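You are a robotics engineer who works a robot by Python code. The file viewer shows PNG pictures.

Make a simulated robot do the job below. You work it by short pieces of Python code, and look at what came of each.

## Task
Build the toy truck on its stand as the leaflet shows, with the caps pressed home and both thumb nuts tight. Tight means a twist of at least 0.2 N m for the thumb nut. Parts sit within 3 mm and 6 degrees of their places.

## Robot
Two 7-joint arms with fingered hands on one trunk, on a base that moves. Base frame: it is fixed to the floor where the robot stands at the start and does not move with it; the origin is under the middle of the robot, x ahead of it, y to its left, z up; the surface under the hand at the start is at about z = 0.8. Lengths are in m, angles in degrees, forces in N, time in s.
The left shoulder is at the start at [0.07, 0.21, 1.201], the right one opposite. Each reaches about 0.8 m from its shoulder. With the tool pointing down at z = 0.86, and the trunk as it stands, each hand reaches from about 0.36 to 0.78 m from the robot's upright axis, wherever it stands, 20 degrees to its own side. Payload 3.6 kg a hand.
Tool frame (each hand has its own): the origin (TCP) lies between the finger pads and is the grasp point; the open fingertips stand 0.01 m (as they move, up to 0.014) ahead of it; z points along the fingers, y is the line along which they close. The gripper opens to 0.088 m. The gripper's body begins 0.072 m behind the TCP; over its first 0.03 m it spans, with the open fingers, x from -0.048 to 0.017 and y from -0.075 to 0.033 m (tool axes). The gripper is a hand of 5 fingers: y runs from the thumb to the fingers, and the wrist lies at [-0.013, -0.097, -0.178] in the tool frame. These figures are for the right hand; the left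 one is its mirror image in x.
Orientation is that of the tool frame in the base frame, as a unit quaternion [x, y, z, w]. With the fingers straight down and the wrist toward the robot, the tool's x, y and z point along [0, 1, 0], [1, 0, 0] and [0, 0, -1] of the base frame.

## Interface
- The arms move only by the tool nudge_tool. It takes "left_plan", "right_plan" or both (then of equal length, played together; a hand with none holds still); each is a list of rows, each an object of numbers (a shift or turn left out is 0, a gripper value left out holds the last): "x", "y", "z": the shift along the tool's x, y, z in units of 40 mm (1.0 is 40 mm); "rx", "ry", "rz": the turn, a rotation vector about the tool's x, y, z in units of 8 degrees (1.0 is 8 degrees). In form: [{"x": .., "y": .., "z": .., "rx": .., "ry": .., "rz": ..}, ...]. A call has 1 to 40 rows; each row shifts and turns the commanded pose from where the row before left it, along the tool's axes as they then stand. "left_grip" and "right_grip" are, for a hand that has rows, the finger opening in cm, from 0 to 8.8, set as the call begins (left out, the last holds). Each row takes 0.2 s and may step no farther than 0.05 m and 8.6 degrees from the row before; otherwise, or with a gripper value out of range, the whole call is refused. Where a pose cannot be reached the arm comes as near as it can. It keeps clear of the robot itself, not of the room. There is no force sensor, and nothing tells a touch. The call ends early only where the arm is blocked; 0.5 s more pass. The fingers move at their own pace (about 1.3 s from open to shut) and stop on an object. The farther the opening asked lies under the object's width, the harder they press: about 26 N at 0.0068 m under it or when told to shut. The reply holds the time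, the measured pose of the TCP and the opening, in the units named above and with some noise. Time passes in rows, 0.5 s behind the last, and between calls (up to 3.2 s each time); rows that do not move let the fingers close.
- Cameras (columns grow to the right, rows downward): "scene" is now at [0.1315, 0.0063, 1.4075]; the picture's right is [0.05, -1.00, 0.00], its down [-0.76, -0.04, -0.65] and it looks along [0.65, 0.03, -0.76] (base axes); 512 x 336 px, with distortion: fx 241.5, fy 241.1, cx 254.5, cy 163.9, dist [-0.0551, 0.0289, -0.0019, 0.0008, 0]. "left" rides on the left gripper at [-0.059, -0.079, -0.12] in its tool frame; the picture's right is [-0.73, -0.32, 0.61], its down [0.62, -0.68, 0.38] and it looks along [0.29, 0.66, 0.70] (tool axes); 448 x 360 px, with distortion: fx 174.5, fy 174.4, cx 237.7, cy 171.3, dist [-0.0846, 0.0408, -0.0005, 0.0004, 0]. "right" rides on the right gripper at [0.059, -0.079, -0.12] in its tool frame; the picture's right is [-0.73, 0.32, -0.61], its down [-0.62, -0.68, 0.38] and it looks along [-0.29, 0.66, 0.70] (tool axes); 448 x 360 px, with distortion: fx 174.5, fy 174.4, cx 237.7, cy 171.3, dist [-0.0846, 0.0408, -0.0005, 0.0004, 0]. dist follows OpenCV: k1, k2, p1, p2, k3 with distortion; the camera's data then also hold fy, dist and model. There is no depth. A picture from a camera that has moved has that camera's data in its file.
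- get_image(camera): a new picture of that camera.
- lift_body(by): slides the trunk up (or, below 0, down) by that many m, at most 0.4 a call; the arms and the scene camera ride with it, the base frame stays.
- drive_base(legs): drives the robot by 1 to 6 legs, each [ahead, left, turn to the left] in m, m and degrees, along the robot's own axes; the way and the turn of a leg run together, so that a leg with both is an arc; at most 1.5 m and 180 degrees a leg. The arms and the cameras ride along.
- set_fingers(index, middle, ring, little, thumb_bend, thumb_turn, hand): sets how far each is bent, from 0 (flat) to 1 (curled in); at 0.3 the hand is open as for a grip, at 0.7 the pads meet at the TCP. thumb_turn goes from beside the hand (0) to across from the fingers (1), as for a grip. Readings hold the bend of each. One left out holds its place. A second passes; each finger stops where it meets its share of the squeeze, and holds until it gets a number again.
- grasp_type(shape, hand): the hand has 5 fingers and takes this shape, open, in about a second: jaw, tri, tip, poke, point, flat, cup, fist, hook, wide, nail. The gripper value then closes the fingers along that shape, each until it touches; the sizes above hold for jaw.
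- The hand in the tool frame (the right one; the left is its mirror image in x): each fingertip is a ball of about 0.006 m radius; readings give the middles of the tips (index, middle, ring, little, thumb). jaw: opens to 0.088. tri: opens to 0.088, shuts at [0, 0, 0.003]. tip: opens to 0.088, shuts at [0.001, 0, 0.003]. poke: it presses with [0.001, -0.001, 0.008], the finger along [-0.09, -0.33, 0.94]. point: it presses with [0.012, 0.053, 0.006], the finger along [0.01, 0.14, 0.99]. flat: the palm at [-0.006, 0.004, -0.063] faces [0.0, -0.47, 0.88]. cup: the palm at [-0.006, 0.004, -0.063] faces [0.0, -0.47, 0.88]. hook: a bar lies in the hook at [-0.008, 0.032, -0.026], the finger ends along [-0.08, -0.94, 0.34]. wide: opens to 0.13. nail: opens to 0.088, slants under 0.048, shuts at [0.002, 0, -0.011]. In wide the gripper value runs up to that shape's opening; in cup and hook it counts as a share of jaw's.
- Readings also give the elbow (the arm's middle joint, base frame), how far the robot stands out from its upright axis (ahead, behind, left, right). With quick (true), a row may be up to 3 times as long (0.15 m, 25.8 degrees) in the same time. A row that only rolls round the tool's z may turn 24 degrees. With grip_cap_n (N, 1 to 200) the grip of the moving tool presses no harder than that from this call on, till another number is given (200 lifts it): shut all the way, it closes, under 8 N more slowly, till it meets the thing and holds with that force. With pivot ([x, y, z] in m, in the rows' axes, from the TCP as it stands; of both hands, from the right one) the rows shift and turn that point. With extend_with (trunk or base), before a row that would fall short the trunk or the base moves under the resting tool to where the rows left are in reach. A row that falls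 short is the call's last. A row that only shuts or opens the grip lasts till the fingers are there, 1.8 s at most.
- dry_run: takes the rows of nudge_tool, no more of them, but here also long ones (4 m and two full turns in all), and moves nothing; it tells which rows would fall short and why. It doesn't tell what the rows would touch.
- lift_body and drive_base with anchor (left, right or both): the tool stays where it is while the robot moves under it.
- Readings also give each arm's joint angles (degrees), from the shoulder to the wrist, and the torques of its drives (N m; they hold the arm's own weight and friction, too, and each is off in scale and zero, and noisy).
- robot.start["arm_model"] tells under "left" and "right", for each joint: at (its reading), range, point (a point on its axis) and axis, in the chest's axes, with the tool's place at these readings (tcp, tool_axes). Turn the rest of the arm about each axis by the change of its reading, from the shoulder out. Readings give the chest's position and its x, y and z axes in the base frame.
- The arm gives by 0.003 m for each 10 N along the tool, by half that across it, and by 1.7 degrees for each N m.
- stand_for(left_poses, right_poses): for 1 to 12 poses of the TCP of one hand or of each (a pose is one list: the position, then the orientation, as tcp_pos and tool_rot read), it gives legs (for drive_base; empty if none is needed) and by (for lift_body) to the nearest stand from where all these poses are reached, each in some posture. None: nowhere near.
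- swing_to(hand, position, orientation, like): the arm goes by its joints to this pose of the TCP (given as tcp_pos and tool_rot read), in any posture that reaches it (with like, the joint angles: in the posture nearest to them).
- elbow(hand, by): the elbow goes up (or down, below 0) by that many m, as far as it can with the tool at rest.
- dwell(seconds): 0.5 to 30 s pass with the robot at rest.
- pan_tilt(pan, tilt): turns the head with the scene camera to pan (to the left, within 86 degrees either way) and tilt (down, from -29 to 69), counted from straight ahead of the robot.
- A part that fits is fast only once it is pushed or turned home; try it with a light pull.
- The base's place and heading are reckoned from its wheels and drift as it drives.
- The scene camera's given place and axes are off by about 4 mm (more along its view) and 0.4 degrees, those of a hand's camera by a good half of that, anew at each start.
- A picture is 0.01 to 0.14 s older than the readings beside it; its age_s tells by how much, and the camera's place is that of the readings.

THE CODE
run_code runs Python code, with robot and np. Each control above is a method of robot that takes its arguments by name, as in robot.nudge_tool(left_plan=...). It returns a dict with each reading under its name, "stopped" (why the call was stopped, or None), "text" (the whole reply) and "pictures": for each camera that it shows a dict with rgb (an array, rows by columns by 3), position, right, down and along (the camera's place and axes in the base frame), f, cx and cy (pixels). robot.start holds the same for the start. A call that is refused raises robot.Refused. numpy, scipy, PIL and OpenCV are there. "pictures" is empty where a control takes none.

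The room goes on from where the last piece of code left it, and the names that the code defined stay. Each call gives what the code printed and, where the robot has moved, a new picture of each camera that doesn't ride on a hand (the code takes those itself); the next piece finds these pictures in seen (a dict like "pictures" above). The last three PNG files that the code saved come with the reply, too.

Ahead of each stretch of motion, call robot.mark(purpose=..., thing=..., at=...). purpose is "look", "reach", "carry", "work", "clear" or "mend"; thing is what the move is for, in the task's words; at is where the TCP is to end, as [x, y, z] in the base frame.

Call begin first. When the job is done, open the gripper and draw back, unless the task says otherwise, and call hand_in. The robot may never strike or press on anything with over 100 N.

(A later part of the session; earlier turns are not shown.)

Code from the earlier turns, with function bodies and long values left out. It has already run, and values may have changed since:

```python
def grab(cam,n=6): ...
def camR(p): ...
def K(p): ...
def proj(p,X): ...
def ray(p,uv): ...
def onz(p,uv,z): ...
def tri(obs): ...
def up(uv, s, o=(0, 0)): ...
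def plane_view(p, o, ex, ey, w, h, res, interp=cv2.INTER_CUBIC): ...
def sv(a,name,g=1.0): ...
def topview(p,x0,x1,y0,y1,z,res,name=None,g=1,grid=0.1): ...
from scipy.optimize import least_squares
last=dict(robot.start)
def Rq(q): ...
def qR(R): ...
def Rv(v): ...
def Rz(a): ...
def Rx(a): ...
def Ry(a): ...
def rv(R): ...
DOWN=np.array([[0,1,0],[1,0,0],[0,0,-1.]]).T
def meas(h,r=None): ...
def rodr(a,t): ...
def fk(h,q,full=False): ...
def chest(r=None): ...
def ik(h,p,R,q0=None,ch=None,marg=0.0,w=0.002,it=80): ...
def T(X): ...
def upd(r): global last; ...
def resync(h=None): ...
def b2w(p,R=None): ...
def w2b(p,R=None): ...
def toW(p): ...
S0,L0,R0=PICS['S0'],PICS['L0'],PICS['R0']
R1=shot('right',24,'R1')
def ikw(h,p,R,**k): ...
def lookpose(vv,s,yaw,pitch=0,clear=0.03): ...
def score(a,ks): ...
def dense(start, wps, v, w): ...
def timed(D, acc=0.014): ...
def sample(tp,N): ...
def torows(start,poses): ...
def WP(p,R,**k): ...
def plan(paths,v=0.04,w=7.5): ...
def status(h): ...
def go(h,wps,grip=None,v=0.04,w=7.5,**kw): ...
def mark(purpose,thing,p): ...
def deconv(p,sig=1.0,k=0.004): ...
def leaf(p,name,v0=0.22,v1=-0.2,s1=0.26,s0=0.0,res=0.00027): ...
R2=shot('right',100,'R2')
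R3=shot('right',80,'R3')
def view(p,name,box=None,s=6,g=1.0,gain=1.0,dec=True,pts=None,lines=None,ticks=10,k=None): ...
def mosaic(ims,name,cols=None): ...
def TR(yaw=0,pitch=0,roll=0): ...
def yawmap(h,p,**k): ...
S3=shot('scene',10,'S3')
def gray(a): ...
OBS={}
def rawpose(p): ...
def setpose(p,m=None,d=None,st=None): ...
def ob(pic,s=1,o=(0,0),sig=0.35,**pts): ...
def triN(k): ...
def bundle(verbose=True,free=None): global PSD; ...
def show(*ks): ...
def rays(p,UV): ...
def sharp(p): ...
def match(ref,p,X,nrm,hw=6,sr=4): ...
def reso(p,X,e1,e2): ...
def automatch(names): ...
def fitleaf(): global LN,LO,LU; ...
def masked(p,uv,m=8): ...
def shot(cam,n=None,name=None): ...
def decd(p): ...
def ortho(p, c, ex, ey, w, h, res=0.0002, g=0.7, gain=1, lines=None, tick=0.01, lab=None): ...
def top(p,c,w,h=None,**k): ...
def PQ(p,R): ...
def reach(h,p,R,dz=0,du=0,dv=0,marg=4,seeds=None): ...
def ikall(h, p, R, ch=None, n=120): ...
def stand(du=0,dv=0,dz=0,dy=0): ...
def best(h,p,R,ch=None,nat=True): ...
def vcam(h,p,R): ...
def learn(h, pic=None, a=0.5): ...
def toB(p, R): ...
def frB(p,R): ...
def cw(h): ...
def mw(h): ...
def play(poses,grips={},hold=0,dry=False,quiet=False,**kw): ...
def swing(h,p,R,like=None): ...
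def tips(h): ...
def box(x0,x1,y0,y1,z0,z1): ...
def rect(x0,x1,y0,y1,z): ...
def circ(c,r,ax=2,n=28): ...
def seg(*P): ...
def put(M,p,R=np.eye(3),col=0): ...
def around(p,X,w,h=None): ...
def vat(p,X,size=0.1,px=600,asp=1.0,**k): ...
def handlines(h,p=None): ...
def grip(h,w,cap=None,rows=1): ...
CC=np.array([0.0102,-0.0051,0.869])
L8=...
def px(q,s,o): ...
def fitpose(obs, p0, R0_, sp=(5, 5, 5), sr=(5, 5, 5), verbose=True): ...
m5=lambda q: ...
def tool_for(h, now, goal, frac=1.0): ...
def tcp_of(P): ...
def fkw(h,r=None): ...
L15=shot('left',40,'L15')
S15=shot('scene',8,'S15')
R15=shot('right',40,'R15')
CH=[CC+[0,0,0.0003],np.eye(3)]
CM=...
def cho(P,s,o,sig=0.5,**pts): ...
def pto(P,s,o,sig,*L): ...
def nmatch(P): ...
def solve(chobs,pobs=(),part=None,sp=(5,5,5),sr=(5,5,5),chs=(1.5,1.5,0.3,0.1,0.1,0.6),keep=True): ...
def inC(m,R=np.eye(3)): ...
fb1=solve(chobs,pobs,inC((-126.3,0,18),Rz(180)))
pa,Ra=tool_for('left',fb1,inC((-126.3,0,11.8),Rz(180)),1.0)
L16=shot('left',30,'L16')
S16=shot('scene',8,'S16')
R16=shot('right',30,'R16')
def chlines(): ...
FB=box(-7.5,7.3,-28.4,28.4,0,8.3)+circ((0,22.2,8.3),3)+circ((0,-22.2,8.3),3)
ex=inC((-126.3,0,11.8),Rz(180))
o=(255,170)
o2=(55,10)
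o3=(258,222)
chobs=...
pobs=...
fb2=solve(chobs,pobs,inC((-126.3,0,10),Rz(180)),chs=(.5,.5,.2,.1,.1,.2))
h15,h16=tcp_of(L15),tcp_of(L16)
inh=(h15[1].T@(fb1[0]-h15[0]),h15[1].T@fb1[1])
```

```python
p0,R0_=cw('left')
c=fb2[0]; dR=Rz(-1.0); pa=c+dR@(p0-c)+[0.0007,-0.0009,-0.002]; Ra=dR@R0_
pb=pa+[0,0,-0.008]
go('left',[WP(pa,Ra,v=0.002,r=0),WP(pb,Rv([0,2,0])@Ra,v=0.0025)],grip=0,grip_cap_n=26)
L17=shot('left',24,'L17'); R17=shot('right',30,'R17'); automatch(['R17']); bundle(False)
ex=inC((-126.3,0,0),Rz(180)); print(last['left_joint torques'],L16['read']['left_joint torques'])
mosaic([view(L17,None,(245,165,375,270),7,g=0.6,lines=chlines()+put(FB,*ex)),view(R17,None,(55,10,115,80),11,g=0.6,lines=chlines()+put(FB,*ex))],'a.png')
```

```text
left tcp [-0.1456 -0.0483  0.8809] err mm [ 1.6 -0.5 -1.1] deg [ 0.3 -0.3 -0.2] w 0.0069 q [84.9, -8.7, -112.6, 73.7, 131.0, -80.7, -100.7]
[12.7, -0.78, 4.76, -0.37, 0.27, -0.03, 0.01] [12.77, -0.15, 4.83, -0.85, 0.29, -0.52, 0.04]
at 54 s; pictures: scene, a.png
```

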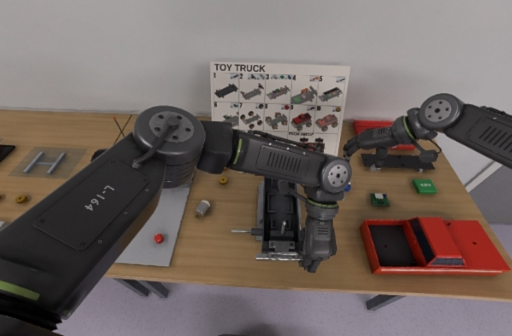

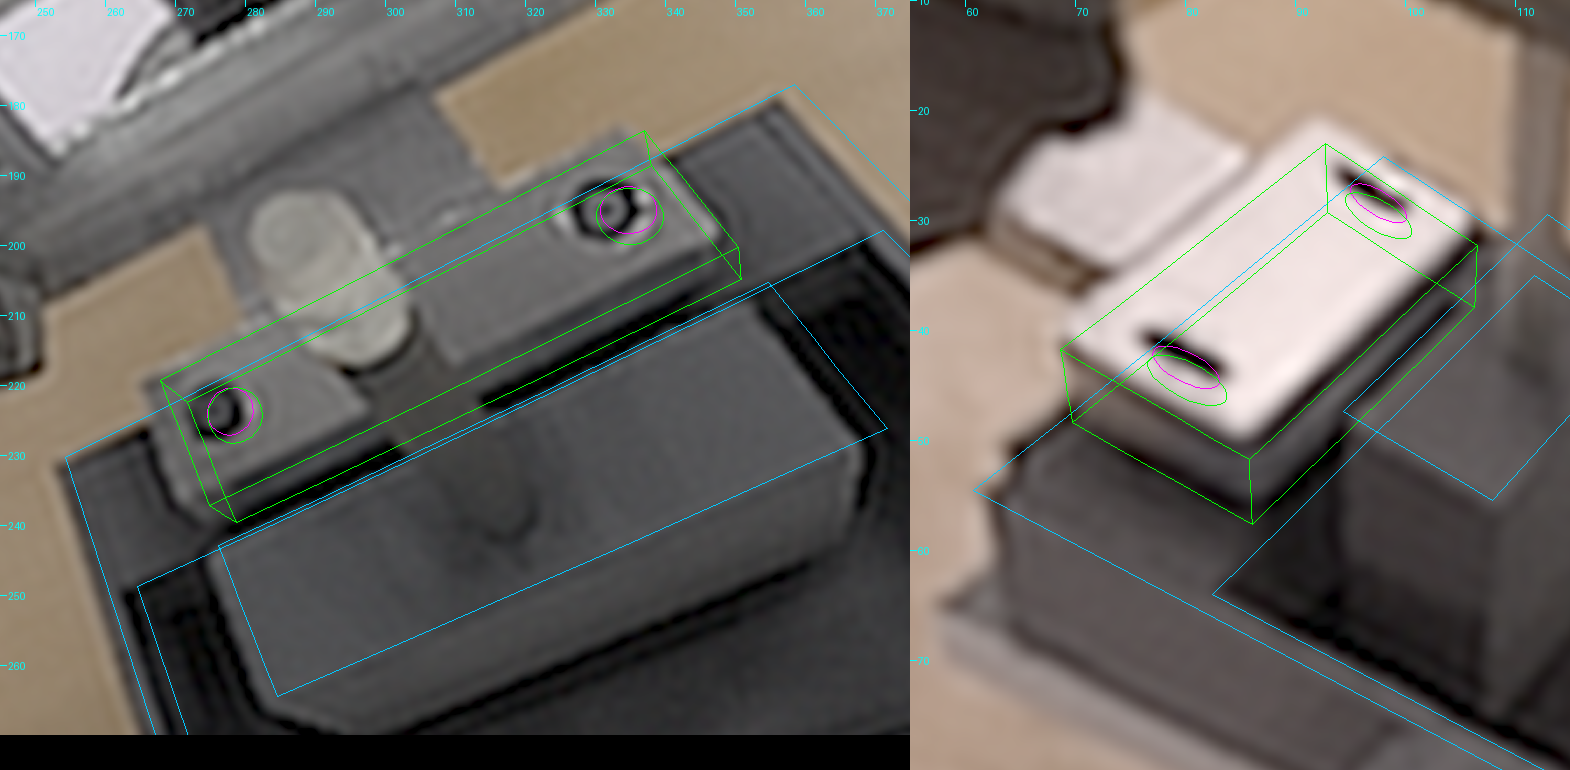

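```python
p0,R0_=cw('left')
pa=p0+[-0.0005,0.0003,-0.0045]; Ra=Rv([-4,7,0])@R0_
mark('work','front bumper',pa)
go('left',[WP(pa,Ra,v=0.002,w=2.5)]); tips('left')
L18=shot('left',24,'L18'); R18=shot('right',30,'R18'); automatch(['R18']); bundle(False)
print(last['left_joint torques'])
mosaic([view(L18,None,(245,165,375,270),7,g=0.6,lines=chlines()+put(FB,*ex)),view(R18,None,(55,10,115,80),11,g=0.6,lines=chlines()+put(FB,*ex))],'a.png')
```

```text
left tcp [-0.146  -0.0487  0.8805] err mm [ 1.7 -1.2  3. ] deg [ 0.1 -0.2  0. ] w 0.0063 q [84.6, -8.9, -116.2, 69.2, 140.4, -81.1, -110.3]
tri 0.0063 bend [0.67, 0.66, 1.0, 1.0, 0.67, 1.0] tips [[-8.6, 10.7, 2.7], [8.2, 11.0, 2.9], [20.9, -4.3, -55.2], [30.9, -4.0, -60.2], [0.0, -7.9, 1.3]]
[9.84, -0.1, 1.96, -0.31, -0.16, -0.05, -0.18]
at 55 s; pictures: scene, a.png
```

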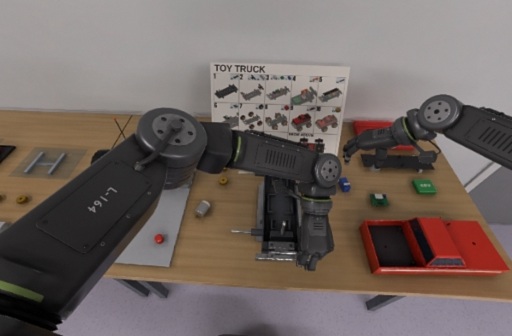

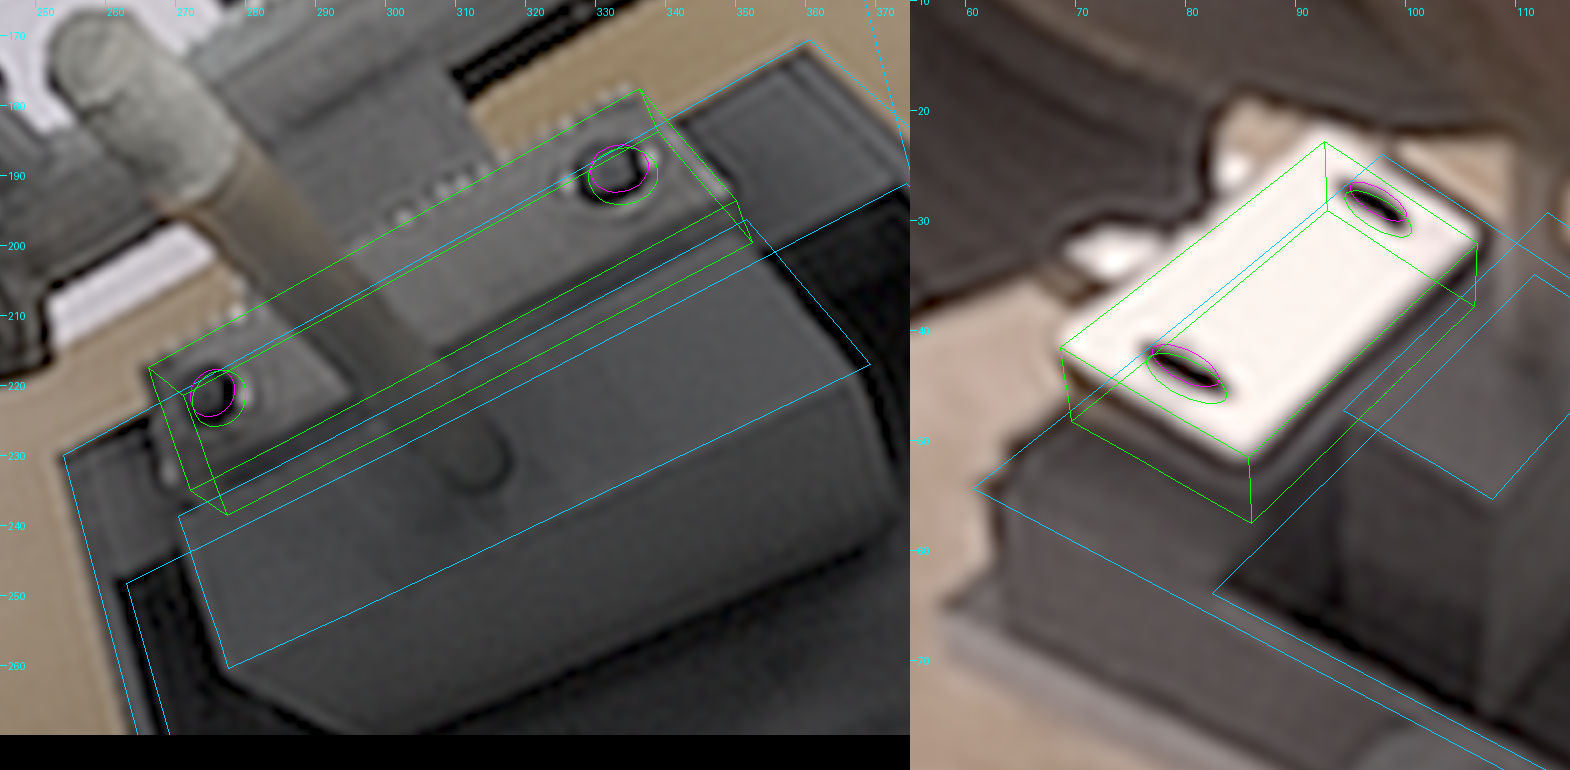

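```python
mark('clear','front bumper',(0.03,0.16,0.955))
go('left',[WP(p0+[0,0.0003,0.0],Rv([-3,2,0])@R0_,v=0.003,w=4)],grip=2.0,hold=1,quiet=True)
p1,R1_=cw('left')
path=[WP(p1+[-0.004,0,0.06],TR(-177),v=0.015,r=0.02),WP((-0.17,0.04,0.985),TR(-160),r=0.05),WP((-0.08,0.16,0.975),TR(-105),r=0.06),WP((0.03,0.16,0.955),TR(-78))]
r=go('left',path,dry=True)
if 'every row' in r['text']:
    go('left',path,grip=3.2,grip_cap_n=15)
    L19=shot('left',40,'L19'); R19=shot('right',40,'R19'); S19=shot('scene',8,'S19'); automatch(['L19','R19','S19']); bundle(['L19','R19','S19'])
    ex1=inC((-126.3,0,0),Rz(180)); ex2=inC((126.3,0,0))
    view(L19,'a.png',(190,0,420,190),6.5,g=0.6,lines=chlines()+put(FB,*ex1)+put(FB,*ex2))
    view(R19,'b.png',(20,0,270,170),6,g=0.6,lines=put(FB,*ex1)+put(FB,*ex2))
```

```text
19 rows: every row is in reach
left tcp [0.0305 0.1604 0.956 ] err mm [0.5 0.4 1. ] deg [ 0.   0.  -0.1] w 0.0311 q [97.8, 47.1, -111.9, 102.1, 113.9, -40.6, -36.6]
scene [ 5.92 -2.31 -4.35  0.12  0.18 -0.34] +- [0.99 1.34 1.15 0.09 0.07 0.05]
left [ 1.03  0.46  2.13 -0.24 -0.02 -0.24] +- [0.76 0.56 0.92 0.05 0.04 0.05]
right [ 0.   -0.92 -2.49  0.07  0.24  0.5 ] +- [0.7  0.6  1.   0.05 0.05 0.05]
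{0: array([-0.03, -2.41, -0.38]), 2: array([-0.3 ,  0.28, -0.  ])}
L19 8 med 0.09 [ 0.29 -0.18 -0.07 -0.    0.01  0.03] []
R19 22 med 0.06 [-0.09  0.33  0.03  0.03  0.01  0.04] []
S19 43 med 0.06 [ 0.11 -0.11  0.03 -0.01 -0.01  0.  ] []
at 61 s; pictures: scene, a.png, b.png
```

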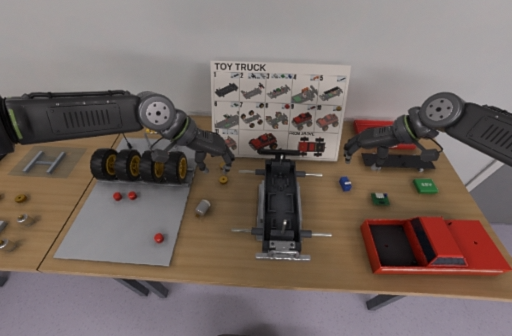

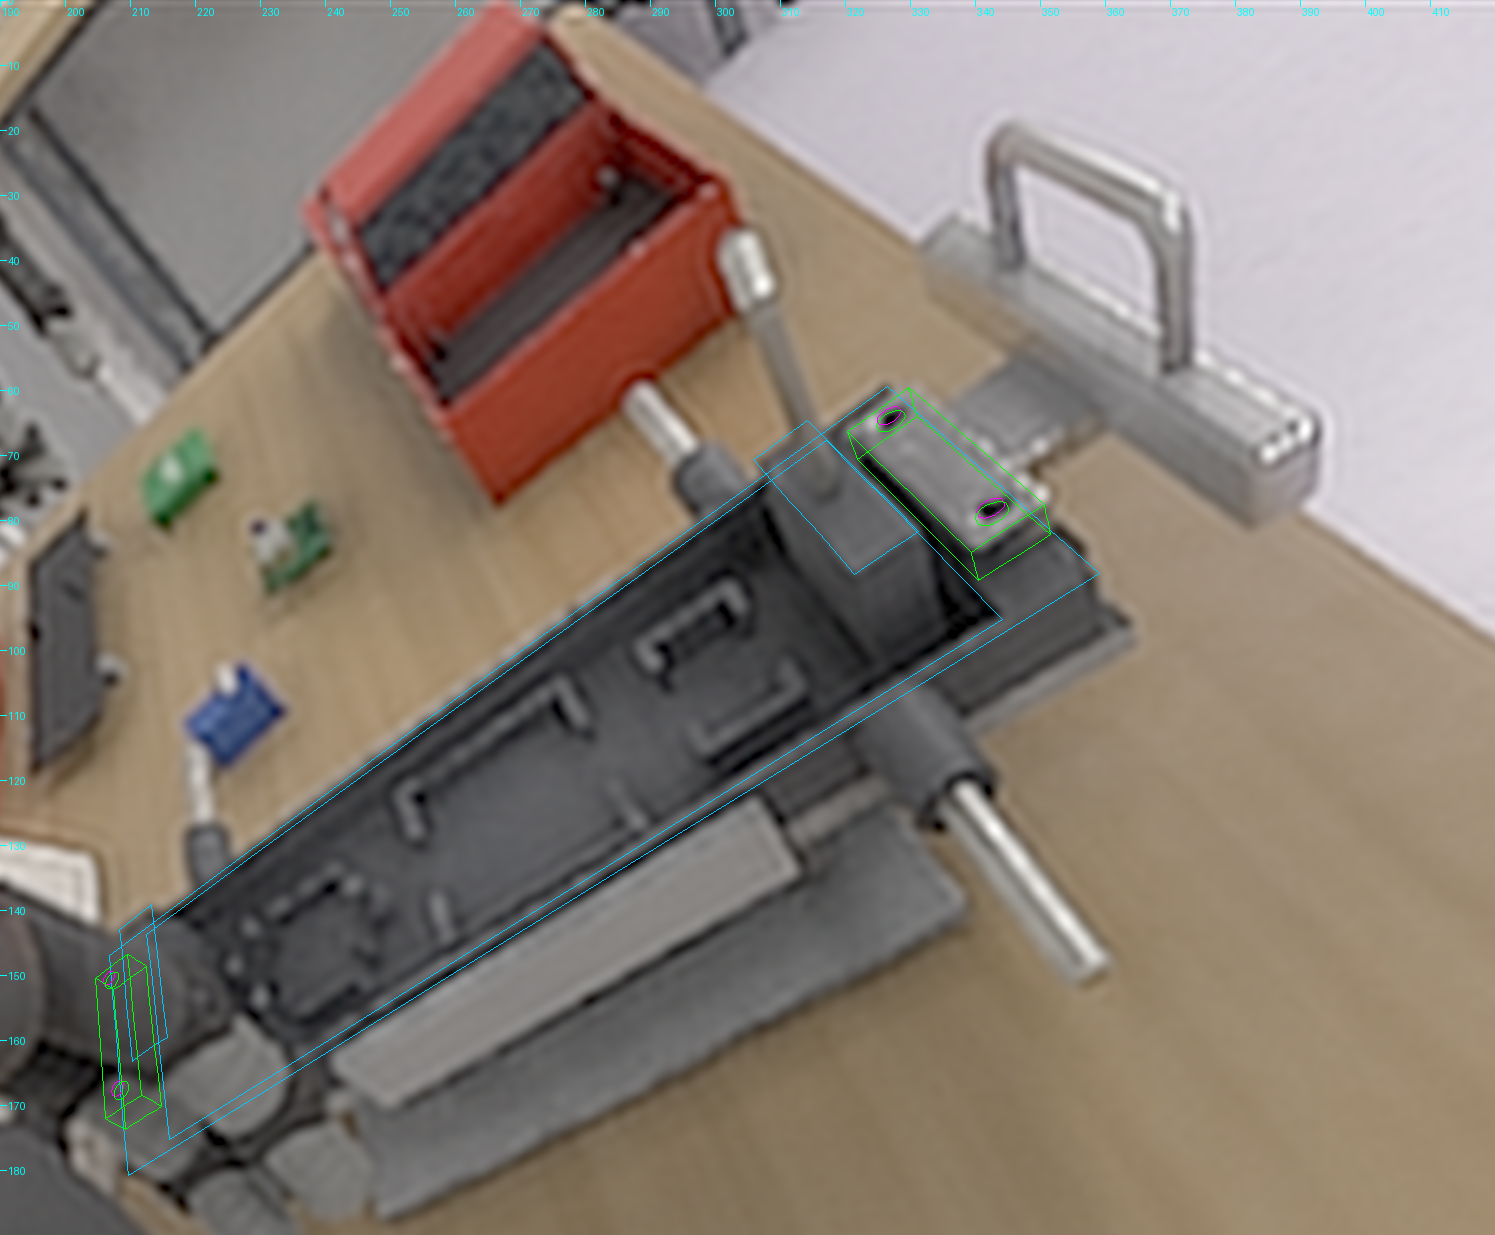

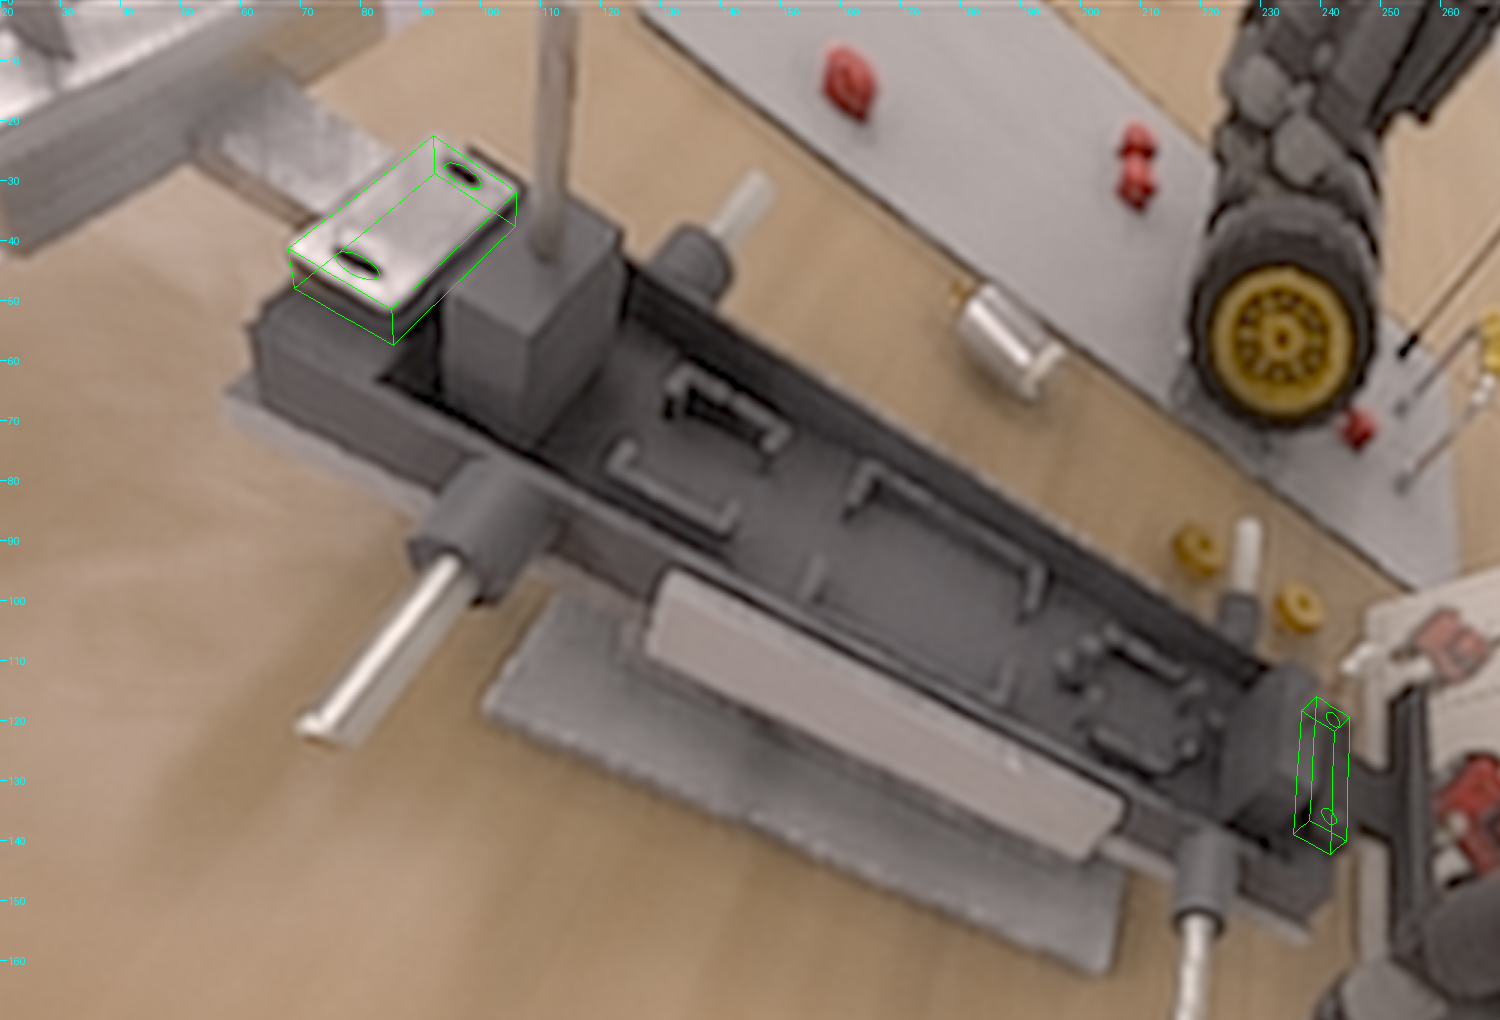

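```python
def ctop(p,c,w,h,**k):
    # top view in the chassis frame; right = rear (+x), up = +y; ticks in chassis mm
    q=dict(p); decd(p); q['dec']=p['dec']; Rc=CH[1].T; q['position']=Rc@(p['position']-CH[0])
    for n in ('right','down','along'): q[n]=Rc@p[n]
    return ortho(q,np.array(c,float)/1000,[1,0,0],[0,-1,0],w,h,**k)
mosaic([ctop(P,(0,0,-8),0.2,0.074,res=0.00026,g=0.55,gain=1.3) for P in (L19,R19,S19,R1)]+[ctop(L15,(0,0,-8),0.2,0.074,res=0.00026,g=0.55,gain=1.3),ctop(L8,(0,0,-8),0.2,0.074,res=0.00026,g=0.55,gain=1.3)],'a.png',2)
mosaic([top(P,(0.1,-0.207,0.825),0.07,0.07,res=0.00018,g=0.8) for P in (R19,R3,R2,S19)]+[top(P,(0.1,-0.455,0.815),0.1,0.1,res=0.00026,g=0.8) for P in (R3,R0,S3,S19)],'b.png',4)
```

```text
at 61 s; pictures: a.png, b.png
```

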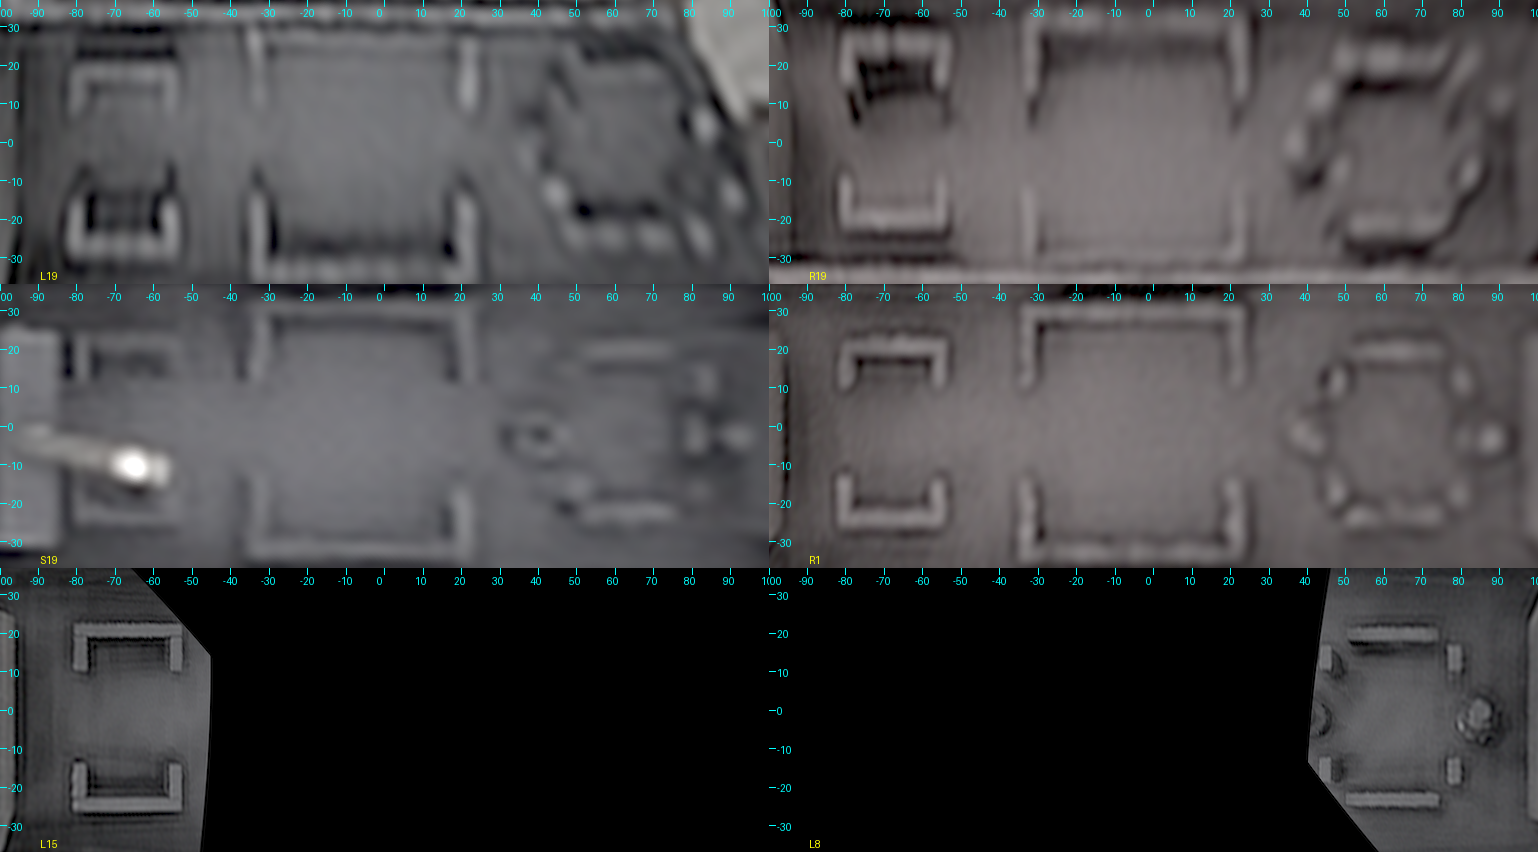

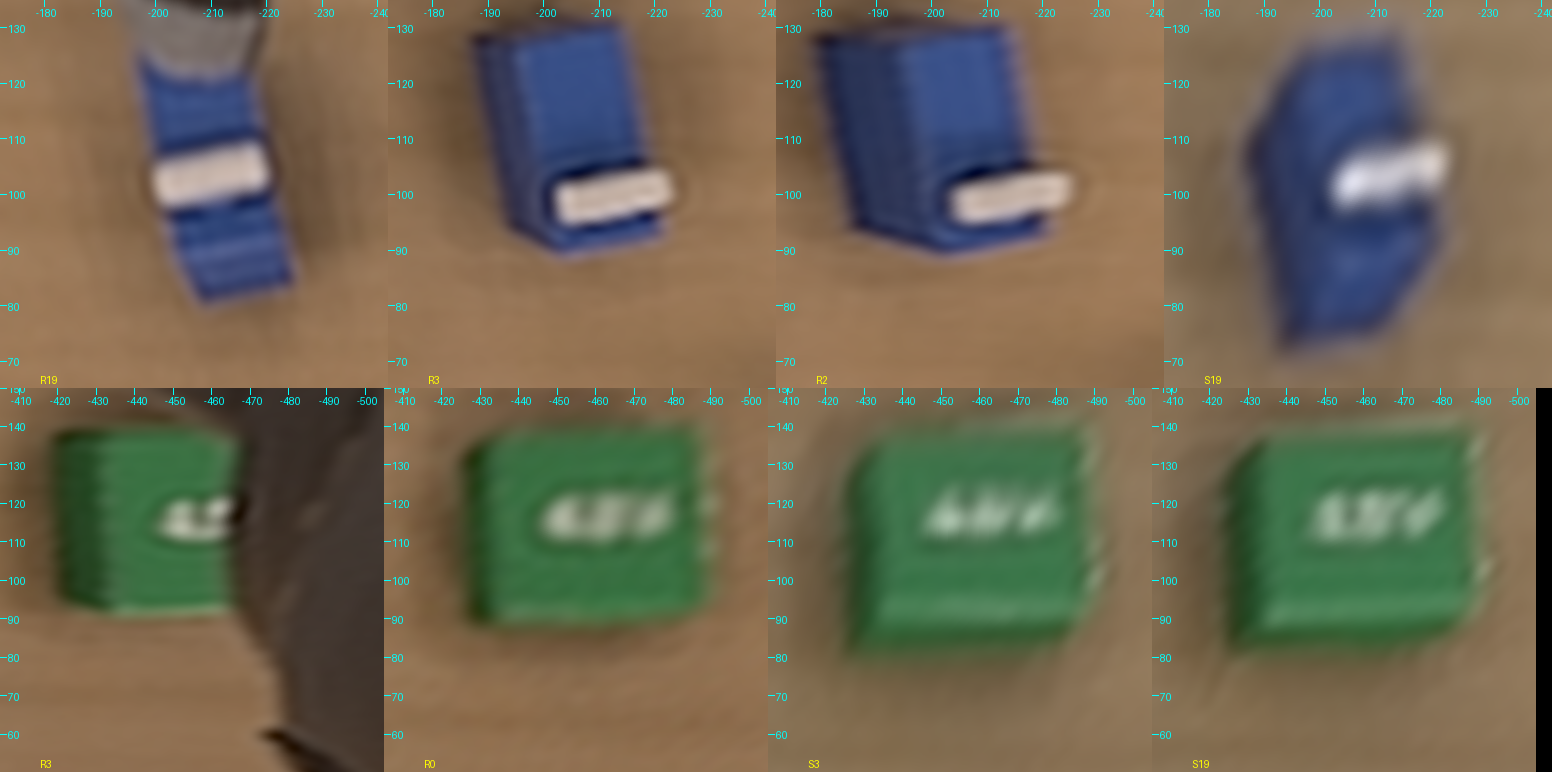

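```python
print('right vis-cmd',tcp_of(R19)[0]-cw('right')[0],rv(tcp_of(R19)[1]@cw('right')[1].T))
sv0=(np.array([0.1098,-0.208,0.8045]),Rz(10.6))
SV=box(-19.8,19.8,-9.7,9.7,0,21)+rect(-13,-5,-10,10,26)
g=sv0[0]+[0,0,0.019]
mark('reach','servo',g)
upd(robot.grasp_type(shape='tri',hand='right'))
go('right',[WP(g+[0,0,0.05],TR(10.6),r=0.025),WP(g+[0,0,0.012],TR(10.6),v=0.016),WP(g,TR(10.6),v=0.007)],grip=5.4); tips('right')
R20=shot('right',24,'R20'); L20=shot('left',24,'L20'); S20=shot('scene',6,'S20'); automatch(['R20','L20','S20']); bundle(['R20'])
mosaic([vat(P,g,0.09,510,1,g=0.7,lines=put(SV,*sv0)+handlines('right')) for P in (R20,L20,S20)],'a.png',3)
```

```text
right vis-cmd [ 0.0005 -0.0008 -0.    ] [ 0.033  -0.0245  0.0284]
right tcp [ 0.1097 -0.2098  0.8235] err mm [-0.1 -1.8  0. ] deg [-0.   0.2  0.2] w 0.0551 q [73.6, 52.6, -102.5, 89.4, 49.0, -35.2, 49.6]
tri 0.0551 bend [0.45, 0.45, 0.95, 0.96, 0.45, 0.99] tips [[7.6, 33.2, 4.9], [-7.2, 33.7, 3.1], [-20.6, -6.5, -45.7], [-31.3, -6.9, -51.1], [-0.3, -34.3, 3.6]]
scene [ 5.82 -2.3  -4.77  0.12  0.18 -0.34] +- [0.97 1.32 1.1  0.08 0.07 0.05]
left [ 0.83  0.49  1.88 -0.23 -0.02 -0.24] +- [0.74 0.55 0.88 0.05 0.04 0.04]
right [ 0.01 -1.13 -2.85  0.07  0.24  0.5 ] +- [0.69 0.58 0.95 0.05 0.05 0.05]
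{0: array([-0.01, -2.4 , -0.37]), 2: array([-0.21,  0.32,  0.  ])}
R20 9 med 0.16 [0.01 0.5  0.05 0.03 0.   0.04] []
at 66 s; pictures: scene, a.png
```

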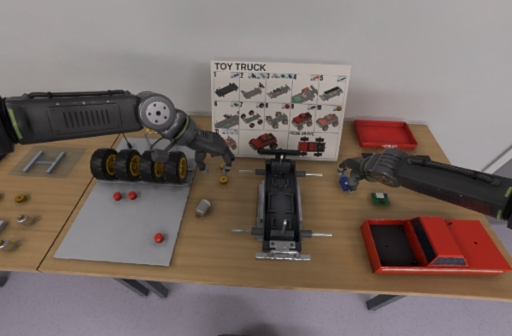

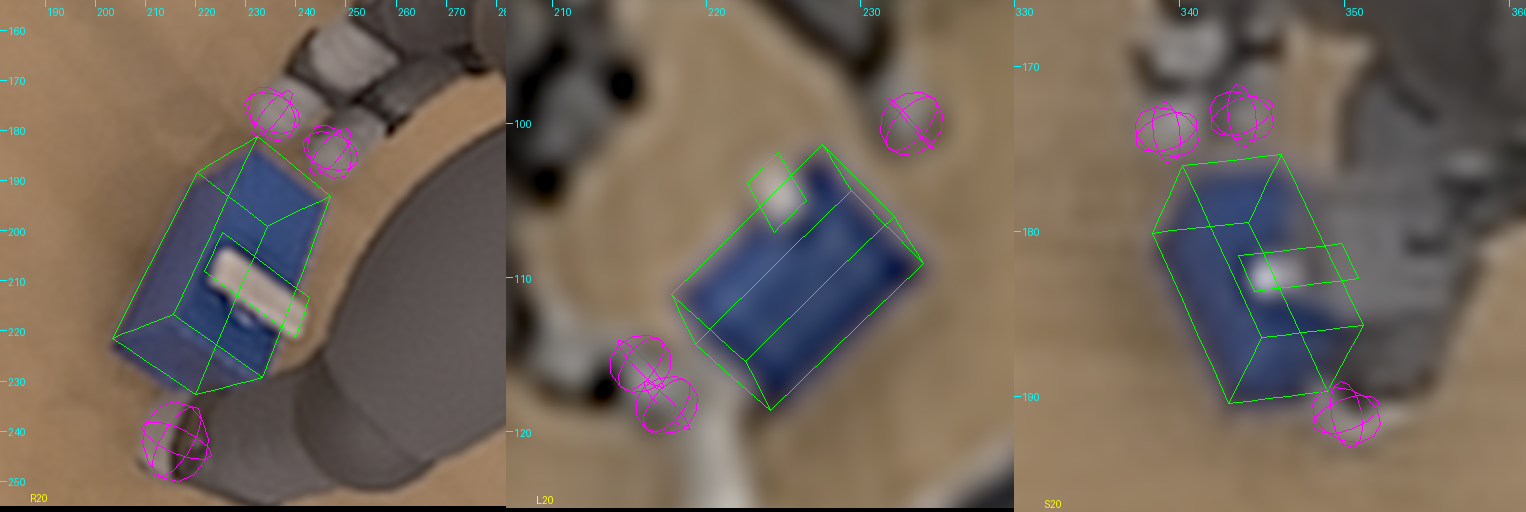

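```python
grip('right',0,12)
p0,R0_=cw('right')
pre=inC((-66.5,0,-1+19.3))[0]
path=[WP(p0+[0,0,0.06],TR(15),v=0.02,r=0.03),WP((0.02,-0.10,0.935),TR(65),r=0.05),WP(pre+[0.008,0,0.04],TR(90),r=0.025,v=0.03),WP(pre,TR(90),v=0.012)]
r=go('right',path,dry=True)
if 'every row' in r['text']:
    mark('carry','servo',pre)
    go('right',path); tips('right')
    R21=shot('right',30,'R21'); L21=shot('left',30,'L21'); S21=shot('scene',6,'S21'); automatch(['R21','L21','S21']); bundle(False)
    def pockets():
        M=rect(-77.3,-55.7,-21.4,21.4,-5)+rect(-80.5,-52.5,-24.8,24.8,-5)+rect(-31.3,20.7,-29.3,29.3,-7)+rect(-34.5,24,-32.5,32.5,-7)
        return put(M,*CH,col=1)
    h=tcp_of(R21); sv1=(h[0]+h[1]@[0,0,0.0193],h[1]@DOWN.T)
    view(R21,'a.png',(110,120,290,300),6,g=0.55,lines=put(SV,*sv1)+pockets()+chlines())
    mosaic([vat(P,sv1[0],0.1,700,1,g=0.6,lines=put(SV,*sv1)+pockets()) for P in (L21,S21)],'b.png')
```

```text
right tcp [ 0.1104 -0.2095  0.8237] err mm [ 0.5 -1.6  0.2] deg [-0.   0.2  0.2] w 0.0357 q [73.6, 52.5, -102.4, 89.4, 48.9, -35.3, 49.7]
tri 0.0357 bend [0.55, 0.55, 0.97, 0.97, 0.52, 1.0] tips [[7.4, 21.4, 2.4], [-6.9, 23.1, 3.0], [-20.5, -6.0, -48.5], [-29.7, -6.3, -52.5], [-0.1, -24.8, 1.6]]
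18 rows: every row is in reach
right tcp [-0.0559 -0.0035  0.8885] err mm [0.9 0.2 0.8] deg [ 0.  -0.1 -0. ] w 0.0345 q [82.7, 44.0, -105.7, 112.4, 94.7, -38.9, -30.0]
tri 0.0345 bend [0.55, 0.55, 1.0, 1.0, 0.54, 1.0] tips [[7.4, 21.4, 2.4], [-7.7, 22.0, 2.8], [-21.4, -4.3, -54.8], [-31.1, -4.2, -58.4], [-0.1, -24.8, 1.6]]
at 72 s; pictures: scene, a.png, b.png
```

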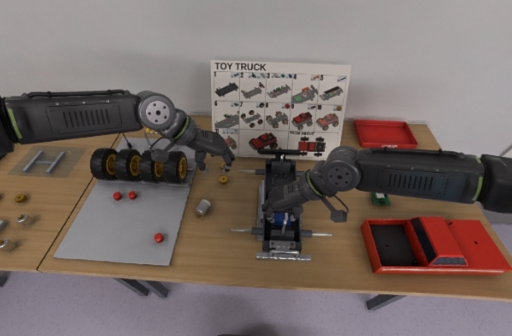

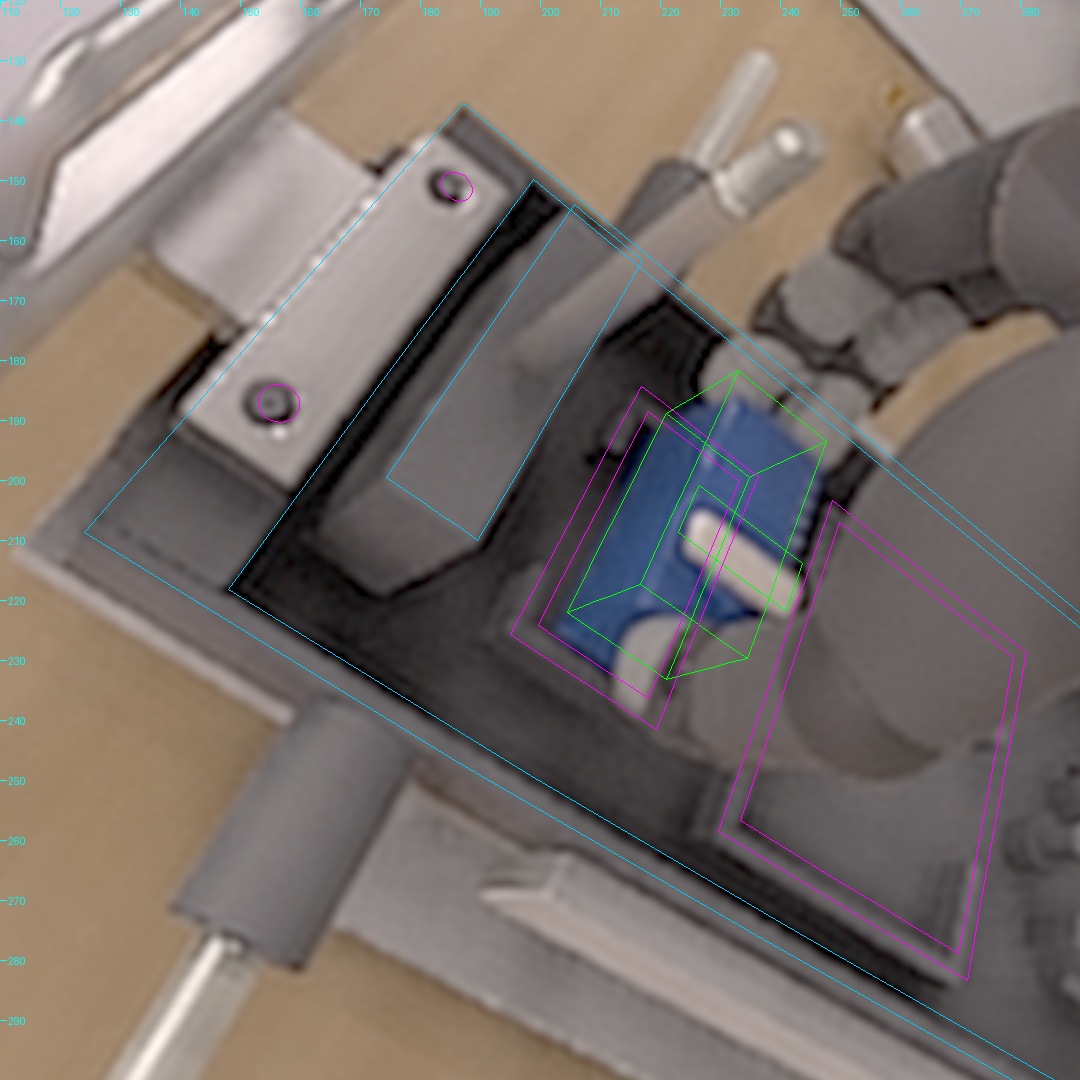

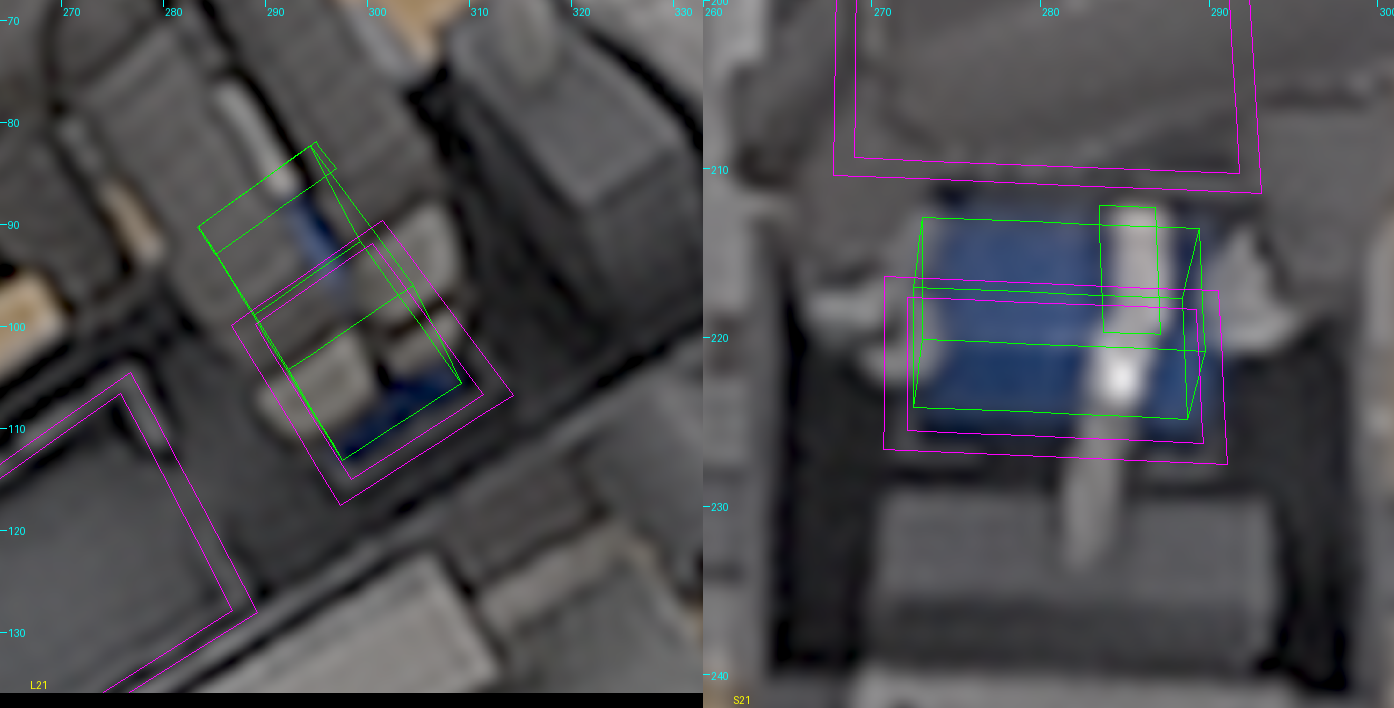

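```python
mosaic([view(R21,None,(185,172,260,250),11,g=0.5,gain=1.2),view(R20,None,(192,170,255,248),11,g=0.7)],'a.png')
mosaic([view(S21,None,(262,205,300,240),18,g=0.6),view(L21,None,(283,80,323,120),16,g=0.5,gain=1.2)],'b.png')
```

```text
at 72 s; pictures: a.png, b.png
```

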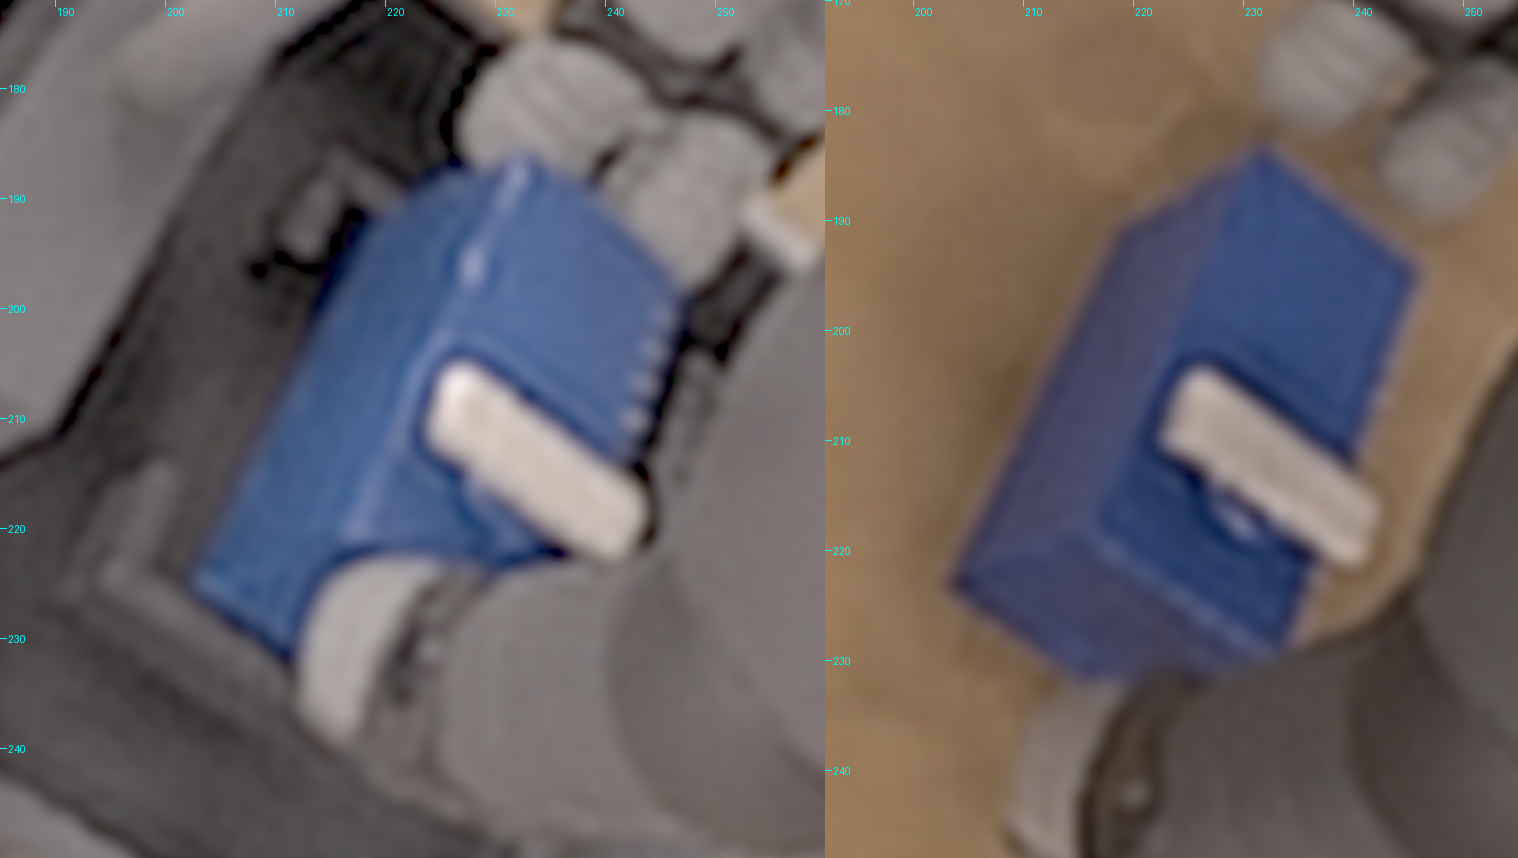

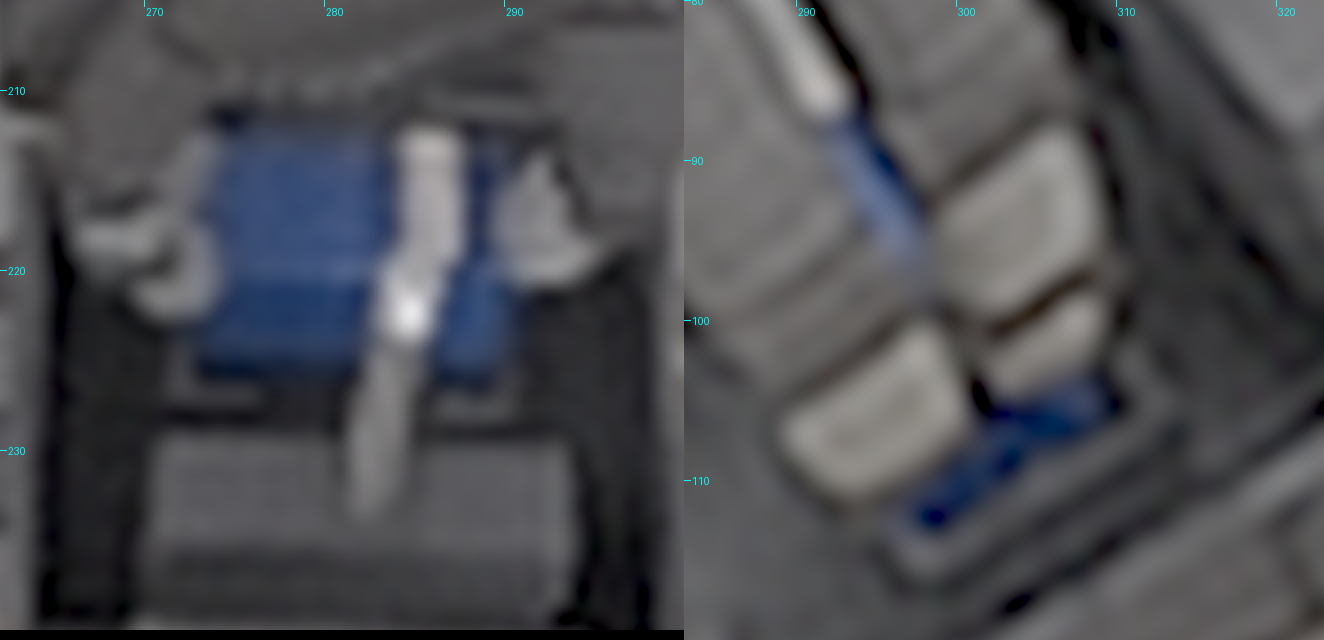

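```python
CM.update(sFR=(-80.5,-24.8,-5),sFL=(-80.5,24.8,-5),sRL=(-52.5,24.8,-5),sRR=(-52.5,-24.8,-5))
o=(185,172)
chobs=cho(R21,11,o,sFR=(92,585),sFL=(338,148))+cho(L21,16,(283,80),sRL=(236,582),sFL=(501,425))+cho(S21,18,(262,205),sFL=(170,415),sFR=(517,422),bFLf=(155,435),bFRf=(570,440))+cho(R21,6,(110,120),fpL=(450,186),fpR=(272,403),cFR=(78,532),iFR=(226,590),bFRf=(472,541),studF=(790,140))
p20=pto(R20,11,(192,170),0.5,((-19.8,9.7,0),(120,584)),((19.8,9.7,0),(293,232)),((19.8,9.7,21),(437,141)),((19.8,-9.7,21),(597,265)),((-19.8,-9.7,21),(465,648)),((-9,0,26),(445,466)))
a=fitpose(p20,*sv0,sp=(2,2,1),sr=(.1,.1,2))
pobs=pto(R21,11,o,0.6,((-19.8,9.7,0),(187,579)),((19.8,9.7,21),(522,152)),((19.8,-9.7,21),(688,290)),((-9,0,26),(535,463)))+pto(S21,18,(262,205),0.5,((19.8,9.7,0),(195,375)),((-19.8,9.7,0),(508,385)))+pto(L21,16,(283,80),0.6,((19.8,-9.7,0),(240,540)),((19.8,9.7,0),(440,408)))
sv2=solve(chobs,pobs,sv1,sp=(2,2,1),sr=(3,3,3),chs=(.7,.7,.2,.1,.1,.3))
print(rv(CH[1].T@sv2[1]@Rz(-90)))
```

```text
pose mm [ 109.5 -208.9  803. ] delta [-0.3 -0.9 -1.5 -0.   0.   1.4] sd [0.5 0.3 0.7 0.1 0.1 0.6]
 res [[0.6, 0.1], [1.0, -1.6], [-0.3, -0.4], [-0.1, -0.2], [-0.8, 1.6], [-0.0, -0.0]]
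chassis [  8.8  -3.9 869.3] [ 0.03  0.01 -0.01] sd [0.41 0.46 0.2  0.1  0.1  0.2 ]
part in chassis [-65.4  -1.3  -2.5] turn from prior [-2.7  5.  -1.7] sd [0.6 0.6 0.7 1.5 1.6 1. ]
 res [[0.4, 0.7], [0.2, -0.8], [0.2, 0.8], [0.6, -0.2], [-0.7, -0.9], [0.4, -0.3], [0.1, 0.1], [-0.2, 0.9], [0.1, 0.6], [0.1, 0.3], [0.0, 0.2], [-0.7, -0.1], [-0.5, 0.0], [1.2, -0.7], [0.4, -0.6], [0.1, -0.5], [-1.9, -0.6], [-0.4, 0.5], [0.5, -1.2], [-0.6, -1.0], [-0.2, -0.4], [-1.4, -0.1]]
[-2.8502  4.9571 -1.6601]
at 72 s; pictures: none, as the robot has not moved
```

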